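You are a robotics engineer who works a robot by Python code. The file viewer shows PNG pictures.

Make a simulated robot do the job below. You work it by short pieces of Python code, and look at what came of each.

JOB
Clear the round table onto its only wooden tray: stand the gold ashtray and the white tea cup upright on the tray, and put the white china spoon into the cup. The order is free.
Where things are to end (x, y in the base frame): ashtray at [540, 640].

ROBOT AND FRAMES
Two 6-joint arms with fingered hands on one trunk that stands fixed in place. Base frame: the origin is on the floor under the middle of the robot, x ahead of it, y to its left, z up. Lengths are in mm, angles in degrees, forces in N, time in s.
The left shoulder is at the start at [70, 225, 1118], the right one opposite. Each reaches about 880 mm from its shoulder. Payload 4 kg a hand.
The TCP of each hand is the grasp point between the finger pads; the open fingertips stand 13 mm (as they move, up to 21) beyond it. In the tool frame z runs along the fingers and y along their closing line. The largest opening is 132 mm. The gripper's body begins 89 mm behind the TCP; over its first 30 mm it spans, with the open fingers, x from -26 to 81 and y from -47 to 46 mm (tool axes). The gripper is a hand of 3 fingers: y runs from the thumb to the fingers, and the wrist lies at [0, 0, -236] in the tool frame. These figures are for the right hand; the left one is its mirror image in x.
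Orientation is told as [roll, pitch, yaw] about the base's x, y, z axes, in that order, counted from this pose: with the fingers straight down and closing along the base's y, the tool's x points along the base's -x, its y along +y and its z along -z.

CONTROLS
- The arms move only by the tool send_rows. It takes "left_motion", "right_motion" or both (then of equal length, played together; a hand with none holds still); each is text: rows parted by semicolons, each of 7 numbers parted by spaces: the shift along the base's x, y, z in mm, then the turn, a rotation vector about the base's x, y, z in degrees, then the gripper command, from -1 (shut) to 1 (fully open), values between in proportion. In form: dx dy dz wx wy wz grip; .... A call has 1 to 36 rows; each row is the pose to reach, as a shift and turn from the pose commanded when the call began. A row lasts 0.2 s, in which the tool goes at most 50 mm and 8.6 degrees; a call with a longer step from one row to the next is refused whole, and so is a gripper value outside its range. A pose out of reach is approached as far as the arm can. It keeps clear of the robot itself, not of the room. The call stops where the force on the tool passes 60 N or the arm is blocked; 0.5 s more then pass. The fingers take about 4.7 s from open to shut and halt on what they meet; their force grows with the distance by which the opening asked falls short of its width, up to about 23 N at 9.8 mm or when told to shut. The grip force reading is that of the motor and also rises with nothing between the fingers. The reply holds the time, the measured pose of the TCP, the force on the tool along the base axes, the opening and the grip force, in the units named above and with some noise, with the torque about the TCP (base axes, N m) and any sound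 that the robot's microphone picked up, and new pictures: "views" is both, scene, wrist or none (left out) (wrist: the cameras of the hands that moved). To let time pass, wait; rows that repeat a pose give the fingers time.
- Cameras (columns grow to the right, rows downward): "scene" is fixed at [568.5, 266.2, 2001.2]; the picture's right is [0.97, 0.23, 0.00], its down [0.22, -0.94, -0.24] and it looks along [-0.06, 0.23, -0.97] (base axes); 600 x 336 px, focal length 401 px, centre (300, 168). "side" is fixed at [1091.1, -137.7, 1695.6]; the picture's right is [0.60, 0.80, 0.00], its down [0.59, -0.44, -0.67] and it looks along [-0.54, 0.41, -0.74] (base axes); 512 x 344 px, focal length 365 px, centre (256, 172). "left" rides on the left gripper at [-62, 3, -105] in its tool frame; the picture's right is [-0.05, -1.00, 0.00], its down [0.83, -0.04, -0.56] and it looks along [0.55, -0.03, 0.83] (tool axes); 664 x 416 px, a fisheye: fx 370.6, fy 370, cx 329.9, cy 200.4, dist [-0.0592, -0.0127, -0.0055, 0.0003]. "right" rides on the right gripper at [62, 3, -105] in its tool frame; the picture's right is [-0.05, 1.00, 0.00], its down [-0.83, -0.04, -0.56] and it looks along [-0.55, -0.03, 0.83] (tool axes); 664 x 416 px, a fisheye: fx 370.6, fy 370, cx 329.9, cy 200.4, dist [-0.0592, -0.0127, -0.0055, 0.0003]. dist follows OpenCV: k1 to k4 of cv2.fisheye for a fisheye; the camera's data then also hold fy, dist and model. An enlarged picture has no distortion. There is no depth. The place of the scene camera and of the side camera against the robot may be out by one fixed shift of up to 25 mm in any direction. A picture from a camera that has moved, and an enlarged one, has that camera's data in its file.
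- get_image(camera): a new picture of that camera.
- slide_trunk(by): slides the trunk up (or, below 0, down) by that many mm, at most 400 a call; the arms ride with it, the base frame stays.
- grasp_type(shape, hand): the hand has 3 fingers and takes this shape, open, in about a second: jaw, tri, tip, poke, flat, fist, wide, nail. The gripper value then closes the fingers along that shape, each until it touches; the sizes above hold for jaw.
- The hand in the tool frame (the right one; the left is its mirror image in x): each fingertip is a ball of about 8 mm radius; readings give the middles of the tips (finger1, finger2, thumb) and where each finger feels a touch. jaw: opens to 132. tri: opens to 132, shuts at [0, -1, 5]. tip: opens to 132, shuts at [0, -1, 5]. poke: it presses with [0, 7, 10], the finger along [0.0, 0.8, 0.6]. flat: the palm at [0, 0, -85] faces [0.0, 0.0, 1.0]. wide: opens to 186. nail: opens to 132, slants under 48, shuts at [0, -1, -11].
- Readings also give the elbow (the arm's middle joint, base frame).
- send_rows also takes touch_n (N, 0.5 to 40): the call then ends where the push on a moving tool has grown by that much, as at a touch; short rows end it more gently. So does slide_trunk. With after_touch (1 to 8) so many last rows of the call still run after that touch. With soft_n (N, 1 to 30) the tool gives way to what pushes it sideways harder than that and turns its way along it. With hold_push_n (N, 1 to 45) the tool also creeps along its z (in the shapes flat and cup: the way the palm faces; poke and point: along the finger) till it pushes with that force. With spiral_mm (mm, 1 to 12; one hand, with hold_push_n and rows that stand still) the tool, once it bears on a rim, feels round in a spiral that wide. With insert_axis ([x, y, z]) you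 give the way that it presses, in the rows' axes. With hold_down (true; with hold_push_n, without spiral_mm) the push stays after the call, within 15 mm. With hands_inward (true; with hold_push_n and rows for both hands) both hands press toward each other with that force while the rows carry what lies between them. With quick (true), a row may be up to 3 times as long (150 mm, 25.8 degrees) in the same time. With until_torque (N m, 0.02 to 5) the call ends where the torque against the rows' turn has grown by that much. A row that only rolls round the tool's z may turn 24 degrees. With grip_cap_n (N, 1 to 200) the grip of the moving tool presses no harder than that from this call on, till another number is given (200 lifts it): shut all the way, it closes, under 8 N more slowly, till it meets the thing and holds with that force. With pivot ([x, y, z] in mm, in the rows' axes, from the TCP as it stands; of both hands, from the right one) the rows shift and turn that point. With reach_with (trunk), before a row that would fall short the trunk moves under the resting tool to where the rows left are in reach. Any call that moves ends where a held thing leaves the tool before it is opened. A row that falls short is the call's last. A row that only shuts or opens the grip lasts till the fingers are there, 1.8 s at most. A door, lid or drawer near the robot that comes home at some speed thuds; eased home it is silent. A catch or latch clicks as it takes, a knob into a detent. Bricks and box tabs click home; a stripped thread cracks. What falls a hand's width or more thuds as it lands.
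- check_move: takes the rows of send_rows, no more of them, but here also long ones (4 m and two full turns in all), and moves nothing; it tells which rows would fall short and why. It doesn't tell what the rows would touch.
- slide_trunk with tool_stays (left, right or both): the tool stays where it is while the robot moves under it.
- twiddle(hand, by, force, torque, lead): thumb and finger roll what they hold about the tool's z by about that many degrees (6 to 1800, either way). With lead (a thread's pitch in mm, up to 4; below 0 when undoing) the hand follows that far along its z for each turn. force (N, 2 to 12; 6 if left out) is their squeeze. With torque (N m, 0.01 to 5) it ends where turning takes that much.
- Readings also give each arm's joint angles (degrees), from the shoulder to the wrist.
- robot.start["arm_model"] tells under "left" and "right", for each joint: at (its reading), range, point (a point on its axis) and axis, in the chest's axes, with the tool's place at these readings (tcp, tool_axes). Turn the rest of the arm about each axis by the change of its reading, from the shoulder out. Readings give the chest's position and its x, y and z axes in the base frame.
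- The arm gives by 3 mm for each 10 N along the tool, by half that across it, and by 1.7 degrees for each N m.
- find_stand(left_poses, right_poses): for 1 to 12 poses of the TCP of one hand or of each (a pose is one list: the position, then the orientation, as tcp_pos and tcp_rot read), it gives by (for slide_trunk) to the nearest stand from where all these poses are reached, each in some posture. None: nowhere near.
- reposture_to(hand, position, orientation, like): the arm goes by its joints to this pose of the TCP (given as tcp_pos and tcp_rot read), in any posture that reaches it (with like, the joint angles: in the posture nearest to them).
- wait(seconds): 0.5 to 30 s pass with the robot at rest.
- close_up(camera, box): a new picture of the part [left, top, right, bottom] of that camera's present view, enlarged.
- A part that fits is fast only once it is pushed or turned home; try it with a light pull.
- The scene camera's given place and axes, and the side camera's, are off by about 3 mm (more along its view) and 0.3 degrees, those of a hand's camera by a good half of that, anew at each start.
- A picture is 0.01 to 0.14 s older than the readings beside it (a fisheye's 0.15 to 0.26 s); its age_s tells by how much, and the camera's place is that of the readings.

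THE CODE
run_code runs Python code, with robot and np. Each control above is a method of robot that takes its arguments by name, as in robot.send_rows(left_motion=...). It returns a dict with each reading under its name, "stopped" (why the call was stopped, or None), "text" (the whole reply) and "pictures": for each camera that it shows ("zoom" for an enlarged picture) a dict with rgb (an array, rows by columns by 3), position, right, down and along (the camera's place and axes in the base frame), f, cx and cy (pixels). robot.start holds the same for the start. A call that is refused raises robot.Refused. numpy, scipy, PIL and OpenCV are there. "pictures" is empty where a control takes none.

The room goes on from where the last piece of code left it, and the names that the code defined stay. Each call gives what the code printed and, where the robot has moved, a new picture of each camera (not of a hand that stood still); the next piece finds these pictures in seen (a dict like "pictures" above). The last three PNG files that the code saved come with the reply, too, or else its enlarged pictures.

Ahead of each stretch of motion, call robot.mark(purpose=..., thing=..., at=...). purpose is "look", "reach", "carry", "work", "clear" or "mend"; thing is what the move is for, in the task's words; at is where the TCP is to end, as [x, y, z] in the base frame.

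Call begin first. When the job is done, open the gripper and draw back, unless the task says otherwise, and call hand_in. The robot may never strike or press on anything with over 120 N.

Request:
begin()

```text
The code runs in /workdir/runs/start0.
time: 0.0
left_tcp_pos: [264.1, 804.6, 1063.7]
left_tcp_rot: [-0.4, 3.0, 0.1]
left_wrist_force: [-0.6, 0.1, -0.5]
left_torque: [0.03, 0.01, 0.0]
left_opening: 132.1
left_grip_force: 0.0
left_shape: jaw
left_fingertips: [[-11.9, 74.0, 4.6], [12.0, 74.3, 5.0], [0.7, -74.5, 3.5]]
left_joint angles: [172.0, 70.1, 0.0, 28.0, -74.6, -104.7, 31.1]
left_elbow: [115.6, 528.0, 1222.0]
right_tcp_pos: [659.8, -224.6, 938.0]
right_tcp_rot: [-0.1, 0.0, 0.0]
right_wrist_force: [0.0, 0.0, -0.5]
right_torque: [0.0, -0.01, 0.0]
right_opening: 132.0
right_grip_force: 0.0
right_shape: jaw
right_fingertips: [[12.7, 73.7, 5.4], [-12.1, 74.6, 5.1], [-0.3, -74.8, 4.6]]
right_joint angles: [129.5, 0.0, 0.0, 65.4, 0.0, -63.1, -90.0]
right_elbow: [340.0, -223.8, 1299.0]
trunk travel left (down, up): [-651.0, 189.0]
chest position: [21.6, 0.6, 1117.4]
chest axes: [[0.9998, 0.0, -0.0191], [0.0, 1.0, -0.0001], [0.0191, 0.0001, 0.9998]]
at 0 s; pictures: scene, right, left, side
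```

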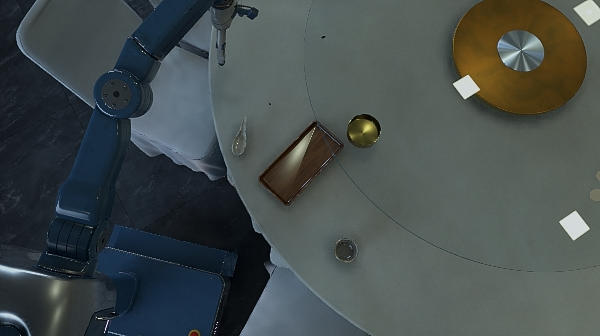

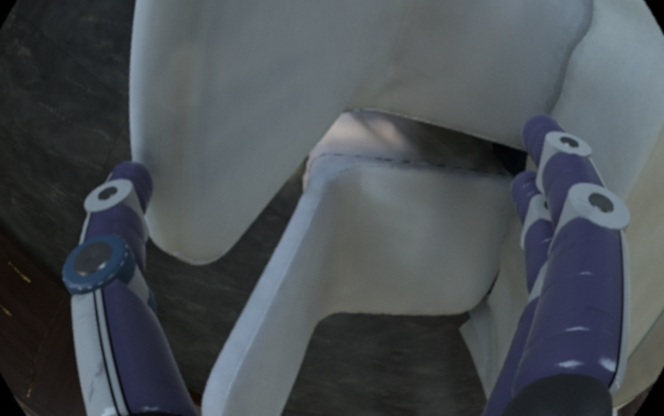

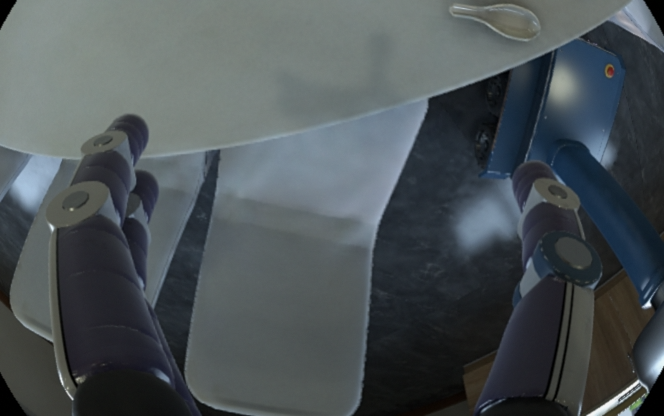

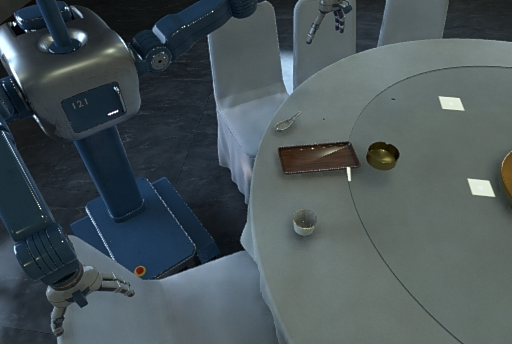

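```python
from PIL import Image
import json
print({k:(v if k not in('pictures',) else None) for k,v in robot.start.items() if k!='text'})
Z={}
def zoom(name,cam,box):
    r=robot.close_up(camera=cam,box=box)
    p=r['pictures']['zoom']
    Z[name]=p
    Image.fromarray(p['rgb']).save(name+'.png')
    print(name,p['rgb'].shape,{k:v for k,v in p.items() if k!='rgb'})
    return p
zoom('s_all','scene',[215,95,405,275])
zoom('d_all','side',[260,95,420,245])
```

```text
{'stopped': None, 'time': 0.0, 'left_tcp_pos': [264.1, 804.6, 1063.7], 'left_tcp_rot': [-0.4, 3.0, 0.1], 'left_wrist_force': [-0.6, 0.1, -0.5], 'left_torque': [0.03, 0.01, 0.0], 'left_opening': 132.1, 'left_grip_force': 0.0, 'left_shape': 'jaw', 'left_fingertips': [[-11.9, 74.0, 4.6], [12.0, 74.3, 5.0], [0.7, -74.5, 3.5]], 'left_joint angles': [172.0, 70.1, 0.0, 28.0, -74.6, -104.7, 31.1], 'left_elbow': [115.6, 528.0, 1222.0], 'right_tcp_pos': [659.8, -224.6, 938.0], 'right_tcp_rot': [-0.1, 0.0, 0.0], 'right_wrist_force': [0.0, 0.0, -0.5], 'right_torque': [0.0, -0.01, 0.0], 'right_opening': 132.0, 'right_grip_force': 0.0, 'right_shape': 'jaw', 'right_fingertips': [[12.7, 73.7, 5.4], [-12.1, 74.6, 5.1], [-0.3, -74.8, 4.6]], 'right_joint angles': [129.5, 0.0, 0.0, 65.4, 0.0, -63.1, -90.0], 'right_elbow': [340.0, -223.8, 1299.0], 'trunk travel left (down, up)': [-651.0, 189.0], 'chest position': [21.6, 0.6, 1117.4], 'chest axes': [[0.9998, 0.0, -0.0191], [0.0, 1.0, -0.0001], [0.0191, 0.0001, 0.9998]], 'pictures': None, 'arm_model': {'left': {'at': [171.99, 70.09, 0.0, 27.97, -74.6, -104.67, 31.07], 'range': [[-66.0, 170.0], [-23.0, 147.0], [0.0, 0.0], [2.0, 144.0], [-164.0, 164.0], [-115.0, 115.0], [-172.0, 172.0]], 'point': [[48.7, 154.9, 1.4], [48.7, 224.9, 1.4], [52.6, 315.9, 34.1], [91.7, 528.2, 106.8], [116.9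, 625.8, 139.4], [225.3, 805.0, 191.7], [224.6, 804.7, 136.7]], 'axis': [[0.0, -1.0, -0.0001], [-0.9927, 0.0, 0.1205], [0.0, 0.0, 0.0], [-0.1133, 0.3407, -0.9333], [-0.5019, -0.8304, -0.2421], [0.8568, -0.5156, -0.0077], [0.0125, 0.0058, 0.9999]], 'slides': [False, False, False, False, False, False, False], 'tcp': [222.3, 803.6, -44.7], 'tool_axes': [[-0.9999, -0.0005, 0.0125], [-0.0005, 1.0, -0.0058], [-0.0125, -0.0058, -0.9999]]}, 'right': {'at': [129.48, 0.0, 0.0, 65.42, 0.0, -63.08, -90.0], 'range': [[-66.0, 170.0], [-23.0, 147.0], [0.0, 0.0], [2.0, 144.0], [-164.0, 164.0], [-115.0, 115.0], [-172.0, 172.0]], 'point': [[48.7, -155.1, 1.4], [48.7, -225.1, 1.4], [122.2, -225.1, 64.3], [313.2, -225.1, 188.4], [418.0, -225.1, 172.9], [613.8, -225.0, 82.2], [615.8, -225.0, 27.2]], 'axis': [[0.0, -1.0, -0.0001], [0.6504, 0.0, -0.7596], [0.0, 0.0, 0.0], [0.0, 1.0, 0.0], [0.9074, 0.0, -0.4202], [0.0, -1.0, -0.0001], [0.0362, 0.0001, -0.9993]], 'slides': [False, False, False, False, False, False, False], 'tcp': [622.4, -225.0, -154.0], 'tool_axes': [[-0.9993, 0.0, -0.0362], [0.0, 1.0, 0.0001], [0.0362, 0.0001, -0.9993]]}}}
s_all (336, 600, 3) {'position': array([ 568.5,  266.2, 2001.2]), 'right': array([0.9732, 0.2302, 0.    ]), 'down': array([ 0.2234, -0.9447, -0.2399]), 'along': array([-0.0552,  0.2334, -0.9708]), 'f': 748.0, 'cx': 281.3, 'cy': 136.3, 'age_s': 0.104}
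d_all (344, 512, 3) {'position': array([1091.1, -137.7, 1695.6]), 'right': array([0.6012, 0.7991, 0.    ]), 'down': array([ 0.5905, -0.4442, -0.6738]), 'along': array([-0.5385,  0.4051, -0.7389]), 'f': 837.1, 'cx': 63.4, 'cy': 176.6, 'age_s': 0.083}
at 0 s; pictures: s_all.png, d_all.png
```

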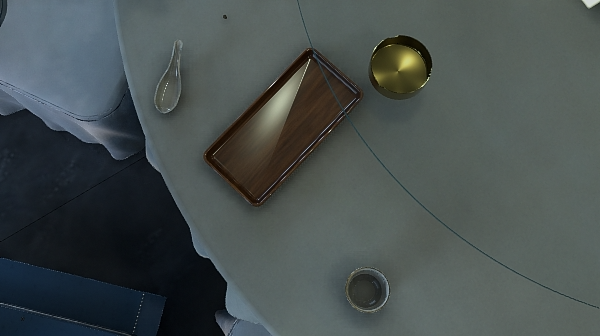

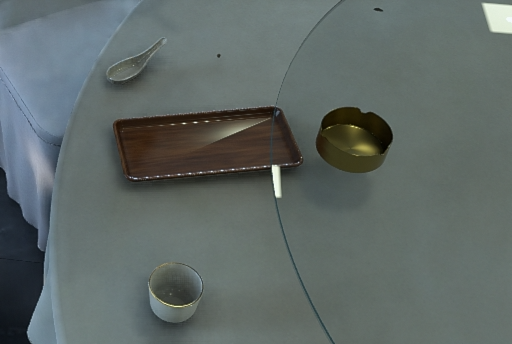

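```python
import cv2
def zoom(name,cam,box,up=2,gain=1.0):
    r=robot.close_up(camera=cam,box=box)
    p=r['pictures']['zoom']
    Z[name]=p
    im=p['rgb']
    im=cv2.resize(im,None,fx=up,fy=up,interpolation=cv2.INTER_CUBIC)
    im=np.clip(im*gain,0,255).astype(np.uint8)
    Image.fromarray(im).save(name+'.png')
    p['up']=up
    print(name,p['rgb'].shape,{k:v for k,v in p.items() if k in('f','cx','cy')})
    return p
zoom('s_ash','scene',[290,100,390,156],gain=1.5)
zoom('s_cup','scene',[296,222,396,278],gain=1.5)
zoom('s_spoon','scene',[190,108,290,164],gain=1.5)
```

```text
s_ash (336, 600, 3) {'f': 2404.2, 'cx': 60.0, 'cy': 408.0}
s_cup (336, 600, 3) {'f': 2404.2, 'cx': 24.0, 'cy': -324.0}
s_spoon (336, 600, 3) {'f': 2404.2, 'cx': 660.0, 'cy': 360.0}
at 0 s; pictures: s_ash.png, s_cup.png, s_spoon.png
```

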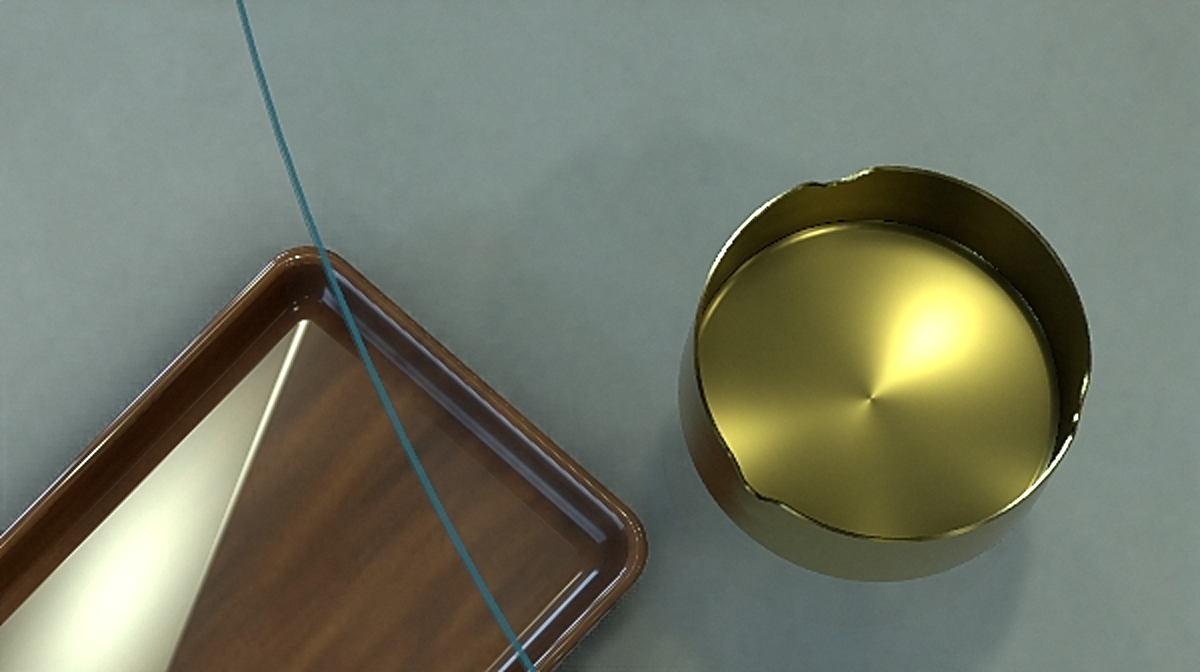

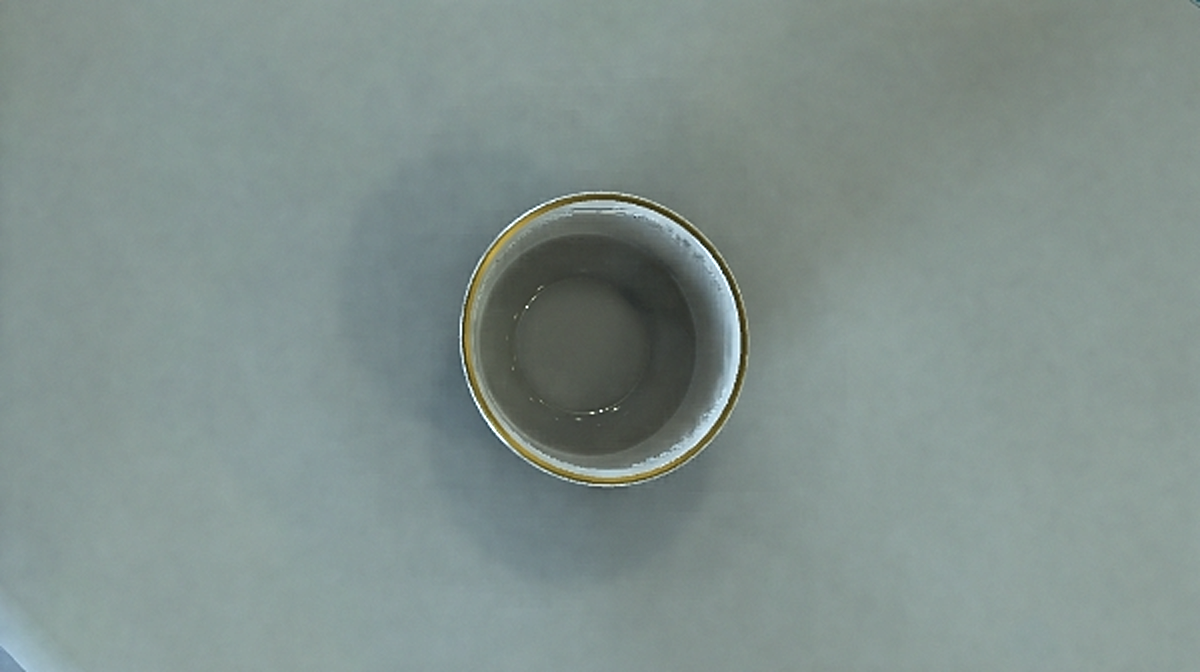

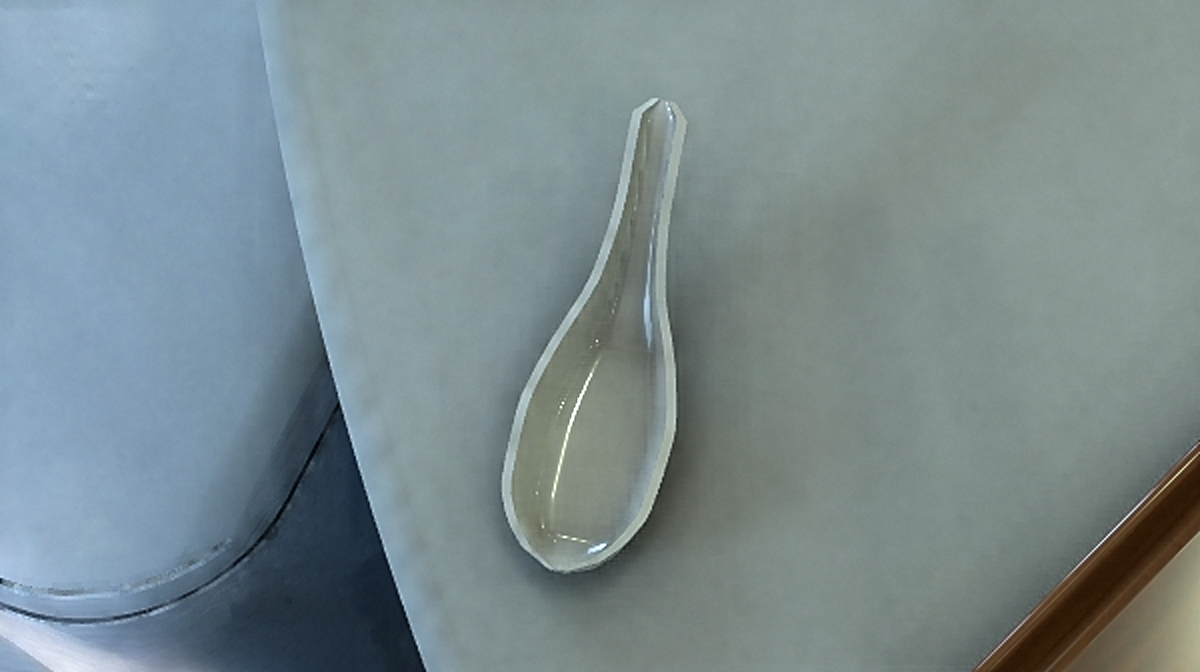

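```python
zoom('d_ash','side',[325,128,411,186],gain=1.5)
zoom('d_cup','side',[262,194,348,252],gain=1.5)
zoom('d_spoon','side',[250,96,336,154],gain=1.5)
```

```text
d_ash (344, 512, 3) {'f': 2164.8, 'cx': -408.3, 'cy': 261.0}
d_cup (344, 512, 3) {'f': 2164.8, 'cx': -34.6, 'cy': -130.5}
d_spoon (344, 512, 3) {'f': 2164.8, 'cx': 36.6, 'cy': 450.8}
at 0 s; pictures: d_ash.png, d_cup.png, d_spoon.png
```

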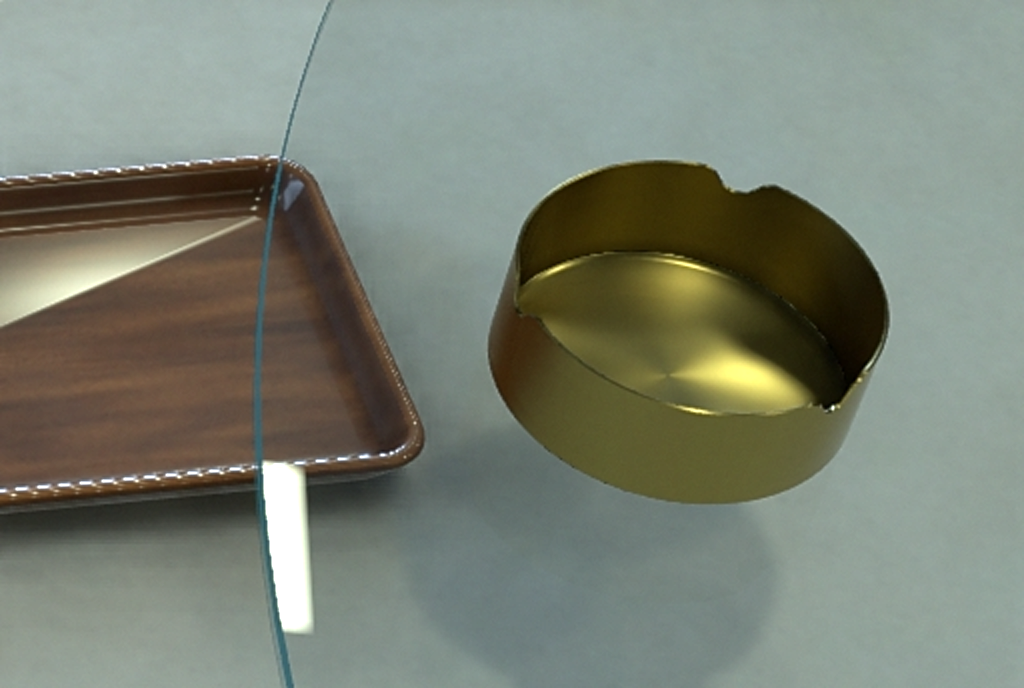

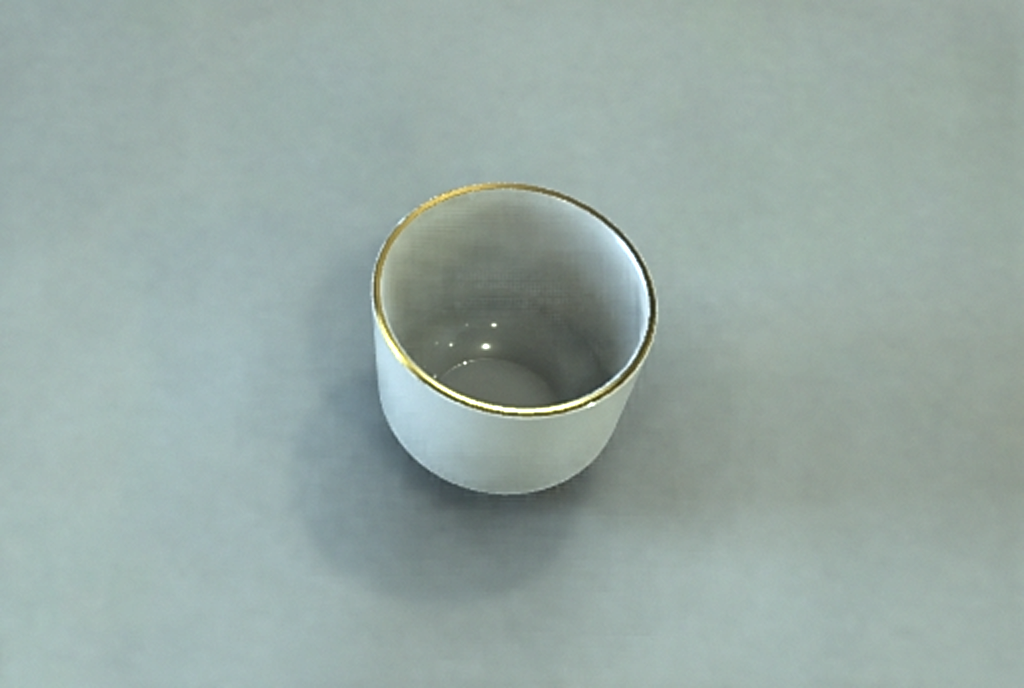

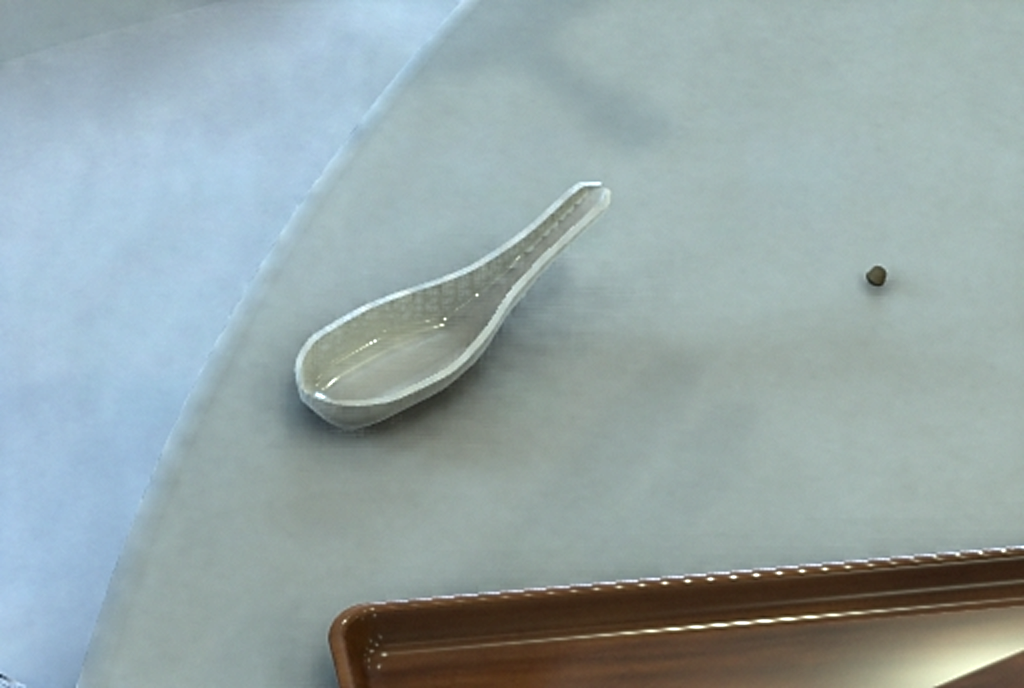

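```python
zoom('s_tray','scene',[215,115,390,213],gain=1.8)
zoom('d_tray','side',[270,125,370,192],gain=1.8)
zoom('l_spoon','left',[435,0,555,75],gain=1.3)
```

```text
s_tray (336, 600, 3) {'f': 1373.8, 'cx': 291.4, 'cy': 181.7}
d_tray (344, 512, 3) {'f': 1868.8, 'cx': -71.7, 'cy': 241.1}
l_spoon (664, 664, 3) {'f': 1190.9, 'cx': -366.7, 'cy': 1010.5}
at 0 s; pictures: s_tray.png, d_tray.png, l_spoon.png
```

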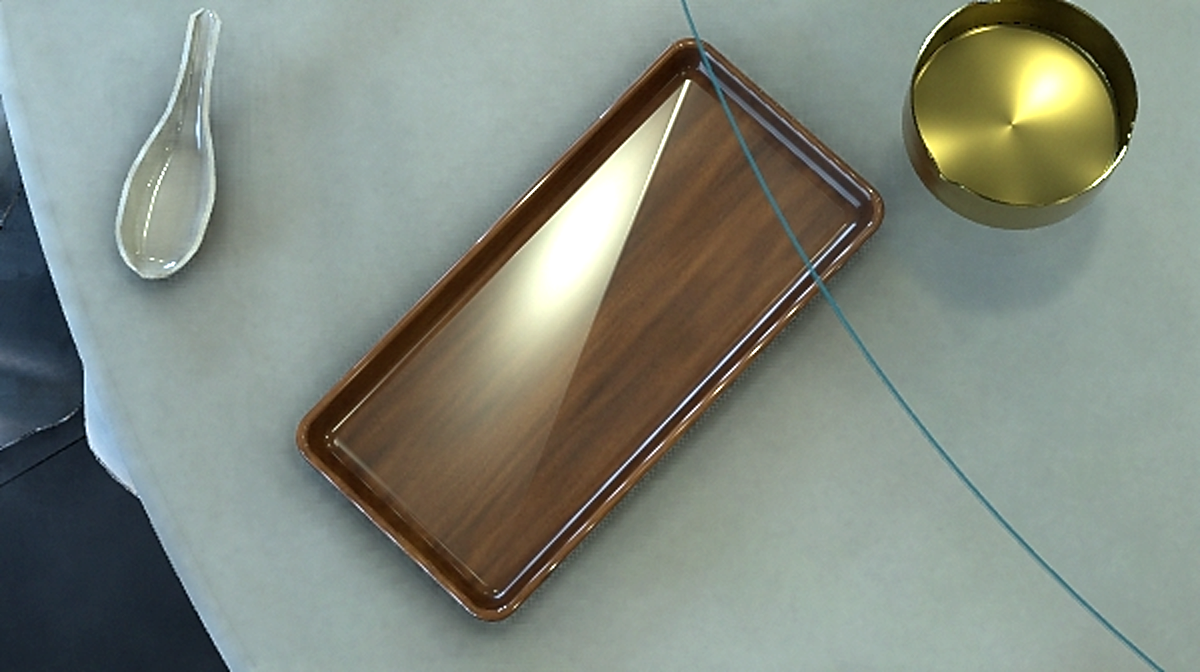

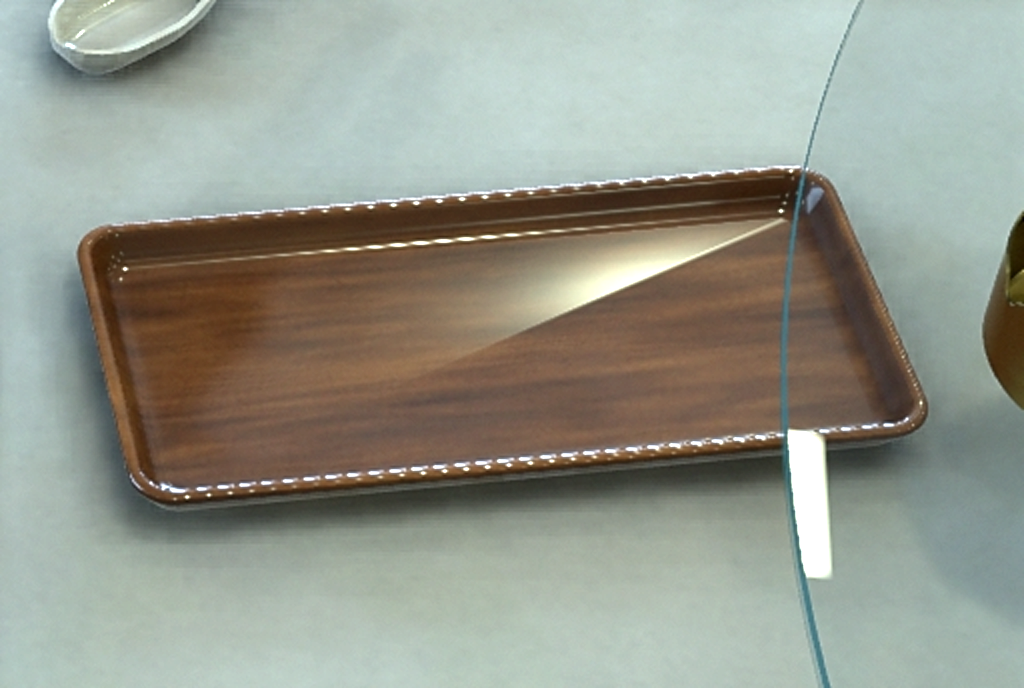

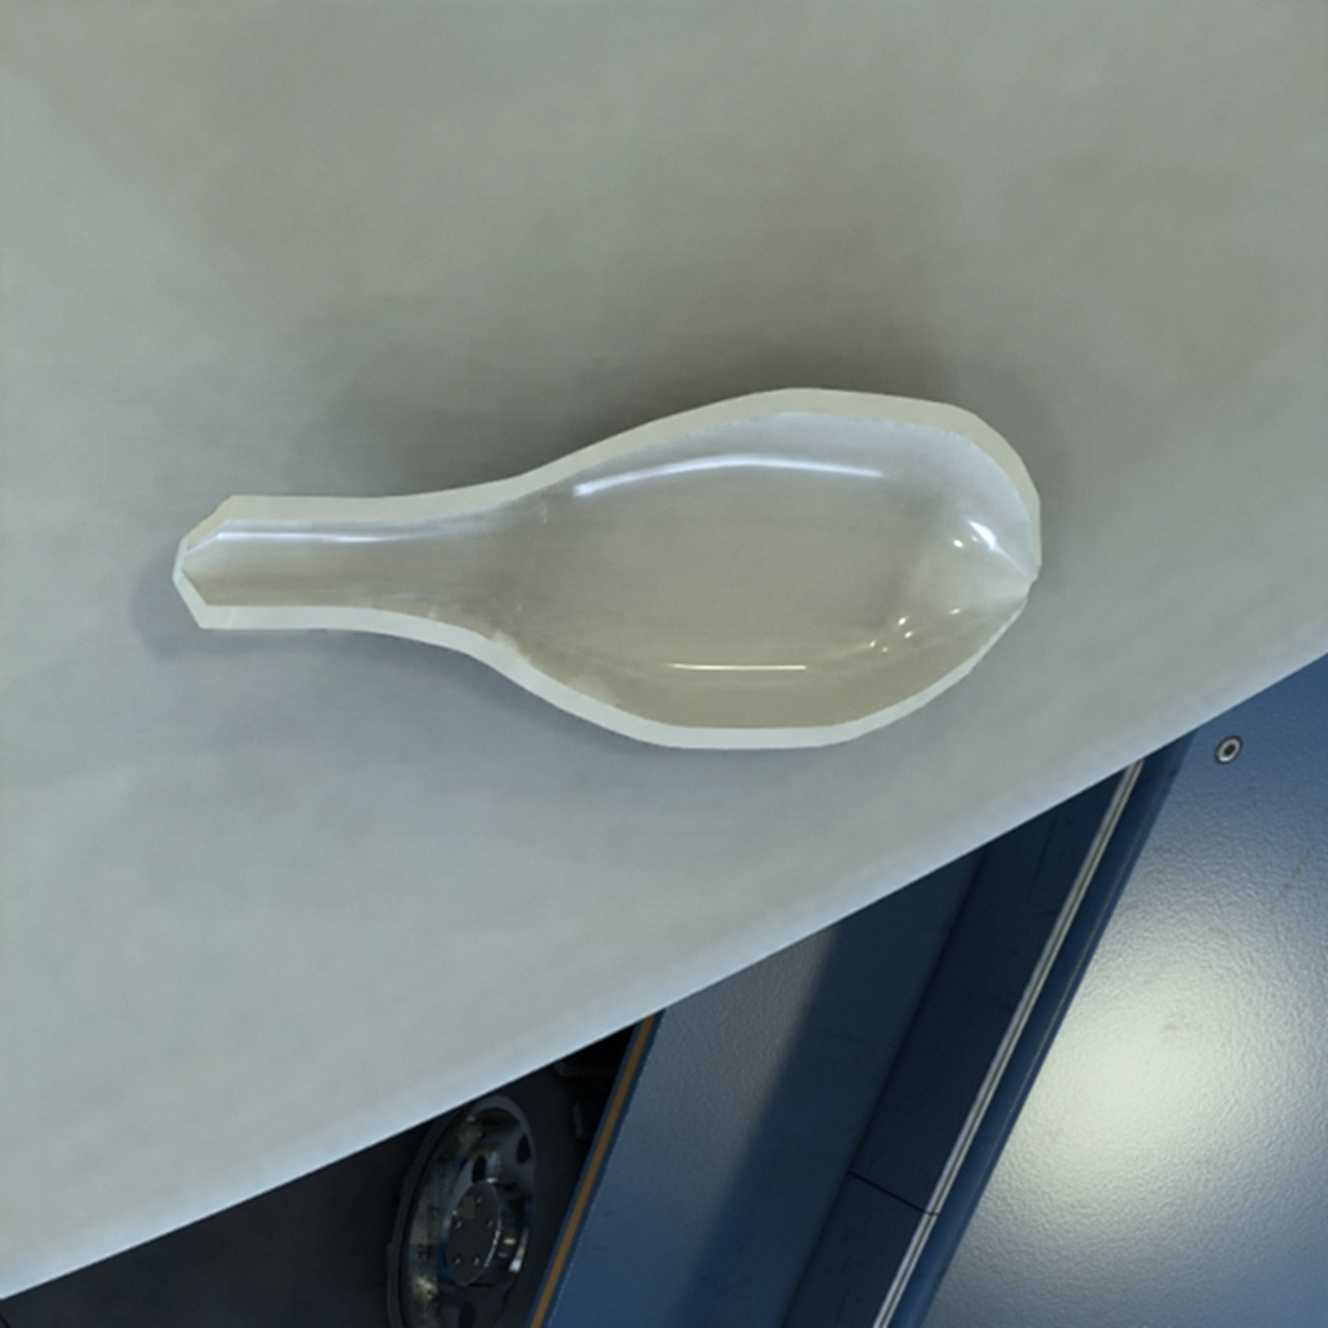

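```python
from scipy.spatial.transform import Rotation as Rot
from scipy.optimize import least_squares
def ray(p,u,v):
    if isinstance(p,str): p=Z[p]
    up=p.get('up',1)
    u=(u+0.5)/up; v=(v+0.5)/up
    d=p['along']+p['right']*(u-p['cx'])/p['f']+p['down']*(v-p['cy'])/p['f']
    return np.array(p['position'],float)+p.get('off',0),d/np.linalg.norm(d)
def proj(p,X):
    if isinstance(p,str): p=Z[p]
    up=p.get('up',1)
    d=np.array(X,float)-(p['position']+p.get('off',0))
    z=d@p['along']
    return np.stack([(d@p['right']/z*p['f']+p['cx'])*up-0.5,(d@p['down']/z*p['f']+p['cy'])*up-0.5],-1)
def tri(*obs):
    A=np.zeros((3,3));b=np.zeros(3);R=[ray(*o) for o in obs]
    for o,d in R:
        M=np.eye(3)-np.outer(d,d);A+=M;b+=M@o
    X=np.linalg.solve(A,b)
    return X.round(1),[round(float(np.linalg.norm(np.cross(X-o,d))),1) for o,d in R]
def onz(p,u,v,z):
    o,d=ray(p,u,v);return o+d*(z-o[2])/d[2]
R0=np.diag([-1.,1,-1])
def Rtool(rpy): return Rot.from_euler('xyz',rpy,degrees=True).as_matrix()@R0
print('ash centre floor',tri(('s_ash',872,399),('d_ash',668,375)))
print('cup rim',tri(('s_cup',604,339),('d_cup',514,299)))
print('spoon handle tip',tri(('s_spoon',662,99),('d_spoon',604,184)),tri(('s_spoon',662,99),('l_spoon',178,560)),tri(('l_spoon',178,560),('d_spoon',604,184)))
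print('spoon bowl tip',tri(('s_spoon',560,570),('d_spoon',308,398)),tri(('s_spoon',560,570),('l_spoon',1036,575)))
print('tray floor corner',tri(('s_tray',689,80),('d_tray',785,219)))
zoom('s_hand','scene',[180,20,280,76],gain=1.8)
zoom('d_hand','side',[285,0,371,58],gain=1.8)
zoom('d_rhand','side',[40,270,150,344],gain=1.8)
st=robot.start
for h,ims in(('left',['s_hand','d_hand']),('right',['d_rhand'])):
    P=np.array(st[h+'_tcp_pos'])+np.array(st[h+'_fingertips'])@Rtool(st[h+'_tcp_rot']).T
    print(P)
    for n in ims:
        uv=proj(n,P);print(n,uv.round(1))
        im=np.array(Image.open(n+'.png'))
        for q in uv: cv2.circle(im,(int(round(q[0])),int(round(q[1]))),3,(255,0,0),-1)
        Image.fromarray(im).save(n+'.png')
```

```text
ash centre floor (array([665.1, 699.8, 830.7]), [1.1, 1.1])
cup rim (array([688.2, 342.9, 822.8]), [0.6, 0.6])
spoon handle tip (array([293.2, 678.7, 806.6]), [1.1, 1.1]) (array([297.3, 681.6, 798.9]), [6.6, 6.6]) (array([299.3, 682.1, 805.9]), [5.9, 5.9])
spoon bowl tip (array([295.8, 553.6, 781.6]), [0.9, 0.9]) (array([300.8, 554.4, 778.6]), [6.2, 6.2])
tray floor corner (array([516.8, 707.5, 774.1]), [1.0, 1.0])
s_hand (336, 600, 3) {'f': 2404.2, 'cx': 720.0, 'cy': 888.0}
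d_hand (344, 512, 3) {'f': 2164.8, 'cx': -171.0, 'cy': 1020.1}
d_rhand (344, 512, 3) {'f': 1696.8, 'cx': 1004.4, 'cy': -455.6}
[[ 275.58680169  878.5862438  1057.96771294]
 [ 251.69803     878.84175063 1058.81700871]
 [ 263.37507582  730.07600236 1060.76090808]]
s_hand [[ 794.9  -93.1]
 [ 691.5 -118. ]
 [ 558.7  474.9]]
d_hand [[711.5 391.2]
 [655.8 358.4]
 [327.  513.2]]
[[ 647.1        -150.90953702  932.47137752]
 [ 671.9        -150.0090148   932.76980627]
 [ 660.1        -299.40791458  933.53055757]]
d_rhand [[827.7 185.5]
 [875.4 264.7]
 [202.2 626.8]]
at 0 s; pictures: s_hand.png, d_hand.png, d_rhand.png
```

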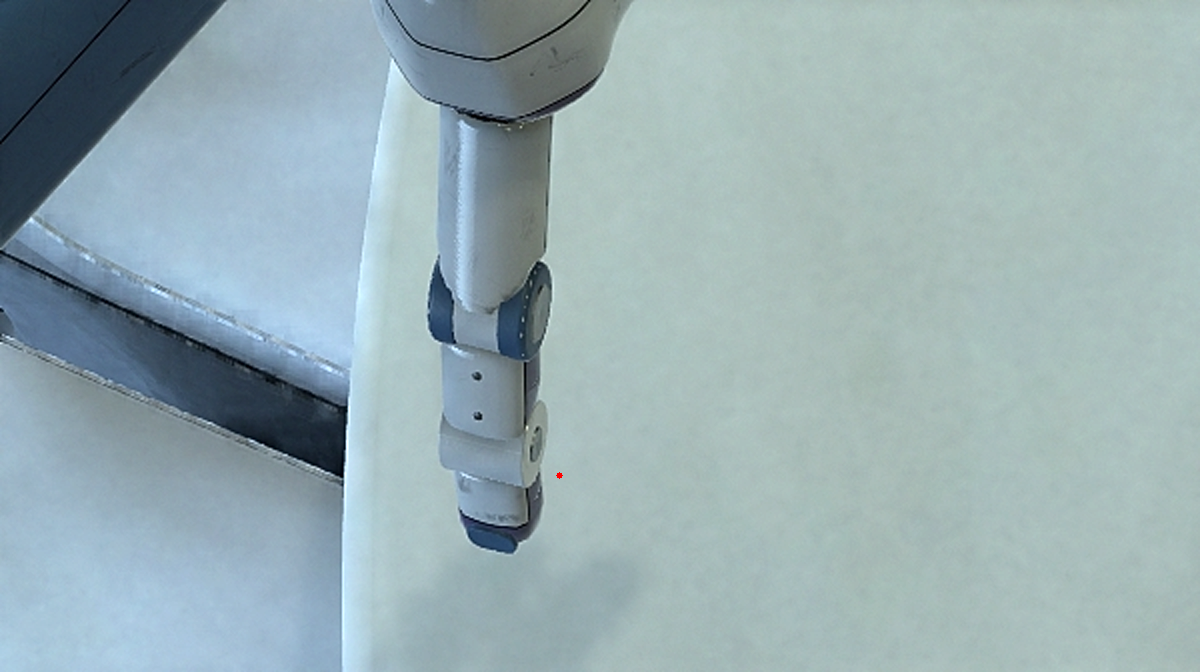

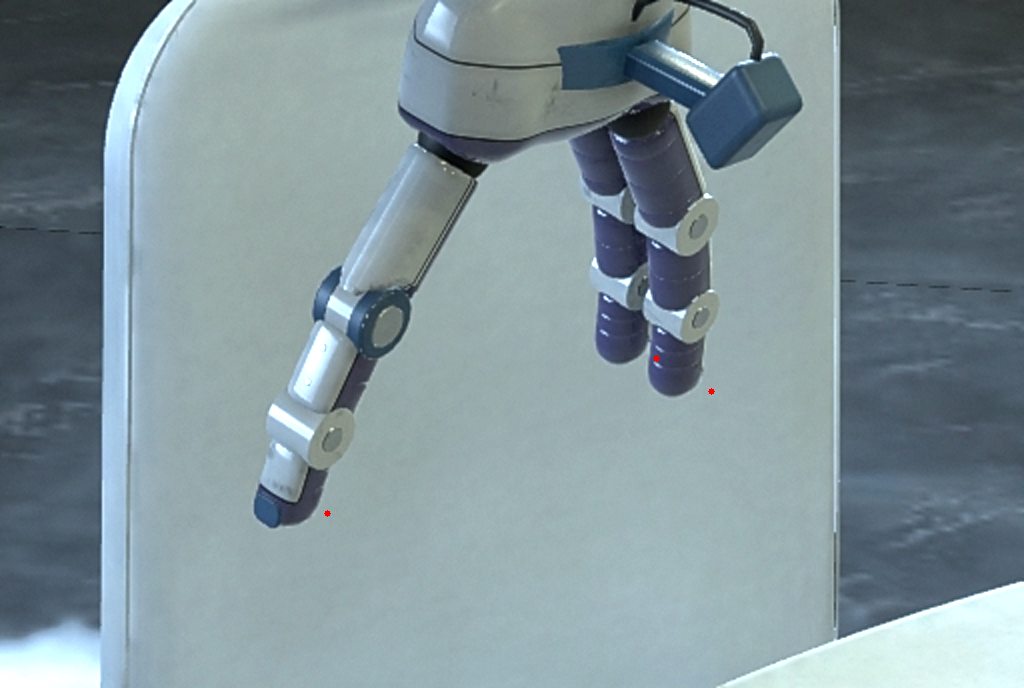

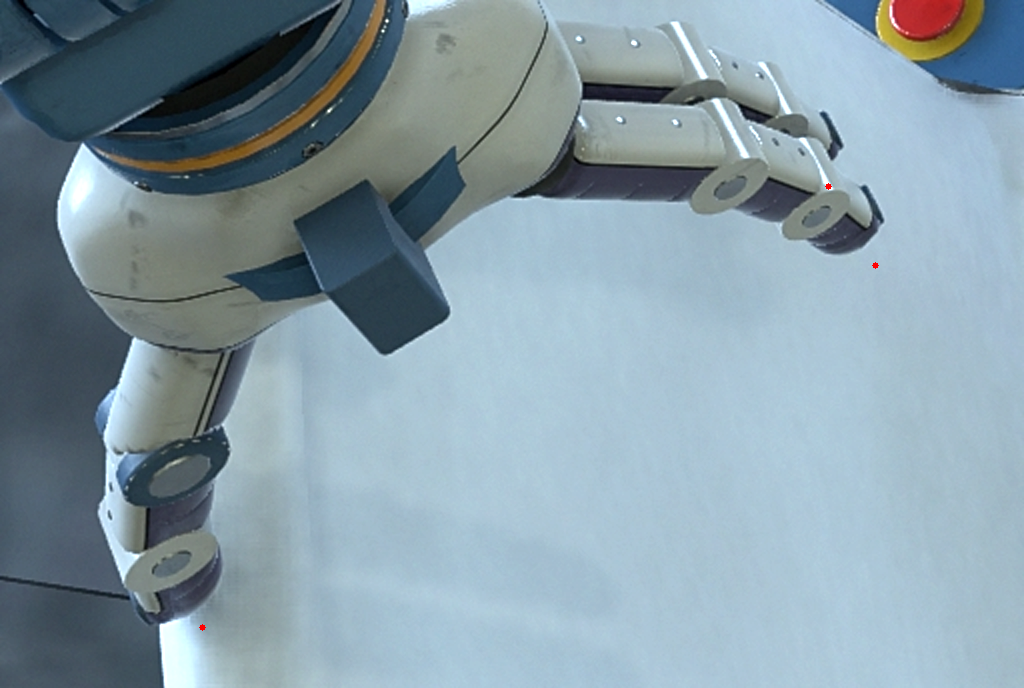

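```python
PL=np.array(st['left_tcp_pos'])+np.array(st['left_fingertips'])@Rtool(st['left_tcp_rot']).T
PR=np.array(st['right_tcp_pos'])+np.array(st['right_fingertips'])@Rtool(st['right_tcp_rot']).T
obs=[('s_hand',502,510,PL[2]),('d_hand',293,497,PL[2]),('d_hand',676,368,PL[0]),('d_hand',621,337,PL[1]),('d_rhand',846,222,PR[1]),('d_rhand',172,591,PR[2])]
def res(x):
    off=x[:3];r=[]
    for n,u,v,P in obs:
        o,d=ray(n,u,v);r+=list(np.cross(P-o-off,d))
    for X,ob in ((x[3:6],[('s_spoon',662,99),('d_spoon',604,184),('l_spoon',178,560)]),(x[6:9],[('s_spoon',560,570),('d_spoon',308,398),('l_spoon',1036,575)])):
        for n,u,v in ob:
            o,d=ray(n,u,v);r+=list(np.cross(X-o-(off if n[0]!='l' else 0),d))
    return r
s=least_squares(res,[0,0,0,293,678,806,295,553,781])
print(s.x.round(1),np.abs(s.fun).max())
OFF=s.x[:3].copy()
def setoff():
    for n,p in Z.items():
        if n[0] in 'sd': p['off']=OFF
setoff()
print('ash centre floor',tri(('s_ash',872,399),('d_ash',668,375)))
print('cup rim',tri(('s_cup',604,339),('d_cup',514,299)))
print('crumb',tri(('s_all',225,17),('d_spoon',876,276)))
print('tray floor corner',tri(('s_tray',689,80),('d_tray',785,219)))
def fitcircle(obs,x0):
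    def r(x):
        return [np.linalg.norm(onz(n,u,v,x[2])[:2]-x[:2])-x[3] for n,pts in obs for u,v in pts]
    s=least_squares(r,x0);return s.x.round(1),np.abs(s.fun).max().round(1)
print('cup rim',fitcircle([('s_cup',[(460,335),(604,191),(749,340),(606,488)]),('d_cup',[(371,290),(500,182),(657,308),(525,418)])],[700,350,820,36]))
print('ash rim',fitcircle([('s_ash',[(695,345),(900,166),(1091,350),(900,541),(1030,226),(1000,512),(745,220)]),('d_ash',[(517,255),(660,160),(888,315),(740,415),(600,372),(840,226),(560,186)])],[670,700,860,50]))
print('ash bottom',fitcircle([('s_ash',[(679,395),(880,581),(740,528),(800,565),(960,564)]),('d_ash',[(489,350),(710,503),(560,452),(620,487),(800,483)])],[670,700,820,50]))
print('glass',fitcircle([('s_tray',[(684,0),(742,142),(812,270),(940,450),(1160,668)]),('s_all',[(599,310),(298,0)]),('d_tray',[(861,0),(803,180),(784,370),(800,580),(826,685)]),('d_all',[(333,343),(343,0)])],[1200,1050,820,750]))
for z in (785,795):
  print(z,'tray rim',[onz('s_tray',u,v,z).round(1) for u,v in[(690,37),(885,210),(495,622),(296,438)]])
  print(z,'tray rim',[onz('d_tray',u,v,z).round(1) for u,v in[(822,173),(925,424),(150,498),(85,234)]])
for n,p in st['pictures'].items(): print(n,{k:v for k,v in p.items() if k!='rgb'})
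```

```text
[ 11.4   4.3  -1.8 303.9 684.2 803.  307.2 557.6 780.3] 6.488863393297208
ash centre floor (array([676.5, 704.1, 828.9]), [1.1, 1.1])
cup rim (array([699.6, 347.2, 821. ]), [0.6, 0.6])
crumb (array([365.5, 753.5, 771.3]), [1.0, 1.0])
tray floor corner (array([528.2, 711.7, 772.3]), [1.0, 1.0])
cup rim (array([699.6, 347.2, 821.6,  34.8]), np.float64(0.5))
ash rim (array([676.1, 704.6, 864.4,  49.1]), np.float64(1.6))
ash bottom (array([676.7, 705.1, 831.8,  50.9]), np.float64(1.5))
glass (array([1111.6, 1088.4,  822.2,  691.5]), np.float64(1.6))
785 tray rim [array([523.8, 727.3, 785. ]), array([630.1, 665.4, 785. ]), array([500.4, 437.9, 785. ]), array([392.9, 498.6, 785. ])]
785 tray rim [array([528. , 728.9, 785. ]), array([633.8, 665.6, 785. ]), array([503.8, 437.5, 785. ]), array([394.5, 499.5, 785. ])]
795 tray rim [array([524.2, 723.5, 795. ]), array([629.7, 662.1, 795. ]), array([501. , 436.6, 795. ]), array([394.4, 496.7, 795. ])]
795 tray rim [array([534.3, 719.4, 795. ]), array([639. , 656.8, 795. ]), array([510.4, 431.2, 795. ]), array([402.3, 492.5, 795. ])]
scene {'position': array([ 568.5,  266.2, 2001.2]), 'right': array([0.9732, 0.2302, 0.    ]), 'down': array([ 0.2234, -0.9447, -0.2399]), 'along': array([-0.0552,  0.2334, -0.9708]), 'f': 400.7, 'cx': 300.0, 'cy': 168.0, 'age_s': 0.104}
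right {'position': array([ 598.9, -221.7, 1046.2]), 'right': array([ 5.230e-02,  9.986e-01, -2.000e-04]), 'down': array([ 0.8318, -0.0434,  0.5534]), 'along': array([ 0.5526, -0.0292, -0.8329]), 'f': 370.6, 'cx': 329.9, 'cy': 200.4, 'fy': 370.0, 'dist': array([-0.0592, -0.0127, -0.0055,  0.0003]), 'model': 'fisheye', 'age_s': 0.249}
left {'position': array([ 330.5,  806.1, 1165.7]), 'right': array([ 0.0534, -0.9986,  0.0023]), 'down': array([-0.8007, -0.0415,  0.5976]), 'along': array([-0.5967, -0.0337, -0.8017]), 'f': 370.6, 'cx': 329.9, 'cy': 200.4, 'fy': 370.0, 'dist': array([-0.0592, -0.0127, -0.0055,  0.0003]), 'model': 'fisheye', 'age_s': 0.187}
side {'position': array([1091.1, -137.7, 1695.6]), 'right': array([0.6012, 0.7991, 0.    ]), 'down': array([ 0.5905, -0.4442, -0.6738]), 'along': array([-0.5385,  0.4051, -0.7389]), 'f': 365.0, 'cx': 256.0, 'cy': 172.0, 'age_s': 0.083}
at 0 s; pictures: none, as the robot has not moved
```

```python
def zoom(name,cam,box,up=2,gain=1.0,n=1,gamma=1.0):
    acc=[]
    for i in range(n):
        r=robot.close_up(camera=cam,box=box)
        p=r['pictures']['zoom'];acc.append(p['rgb'].astype(np.float32))
    im=np.mean(acc,0)
    im=cv2.resize(im,None,fx=up,fy=up,interpolation=cv2.INTER_CUBIC)
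    im=(np.clip(im*gain/255,0,1)**gamma*255).astype(np.uint8)
    Image.fromarray(im).save(name+'.png')
    p['up']=up;p['im']=im
    if cam in('scene','side'): p['off']=OFF
    Z[name]=p
    return p
zoom('s_t1','scene',[240,158,340,214],gain=1.8,n=4,gamma=0.7,up=2.5)
zoom('d_t1','side',[262,132,348,190],gain=1.6,n=4,gamma=0.7,up=3)
zoom('d_t2','side',[322,130,408,188],gain=1.6,n=4,gamma=0.7,up=3)
```

```text
at 0 s; pictures: s_t1.png, d_t1.png, d_t2.png
```

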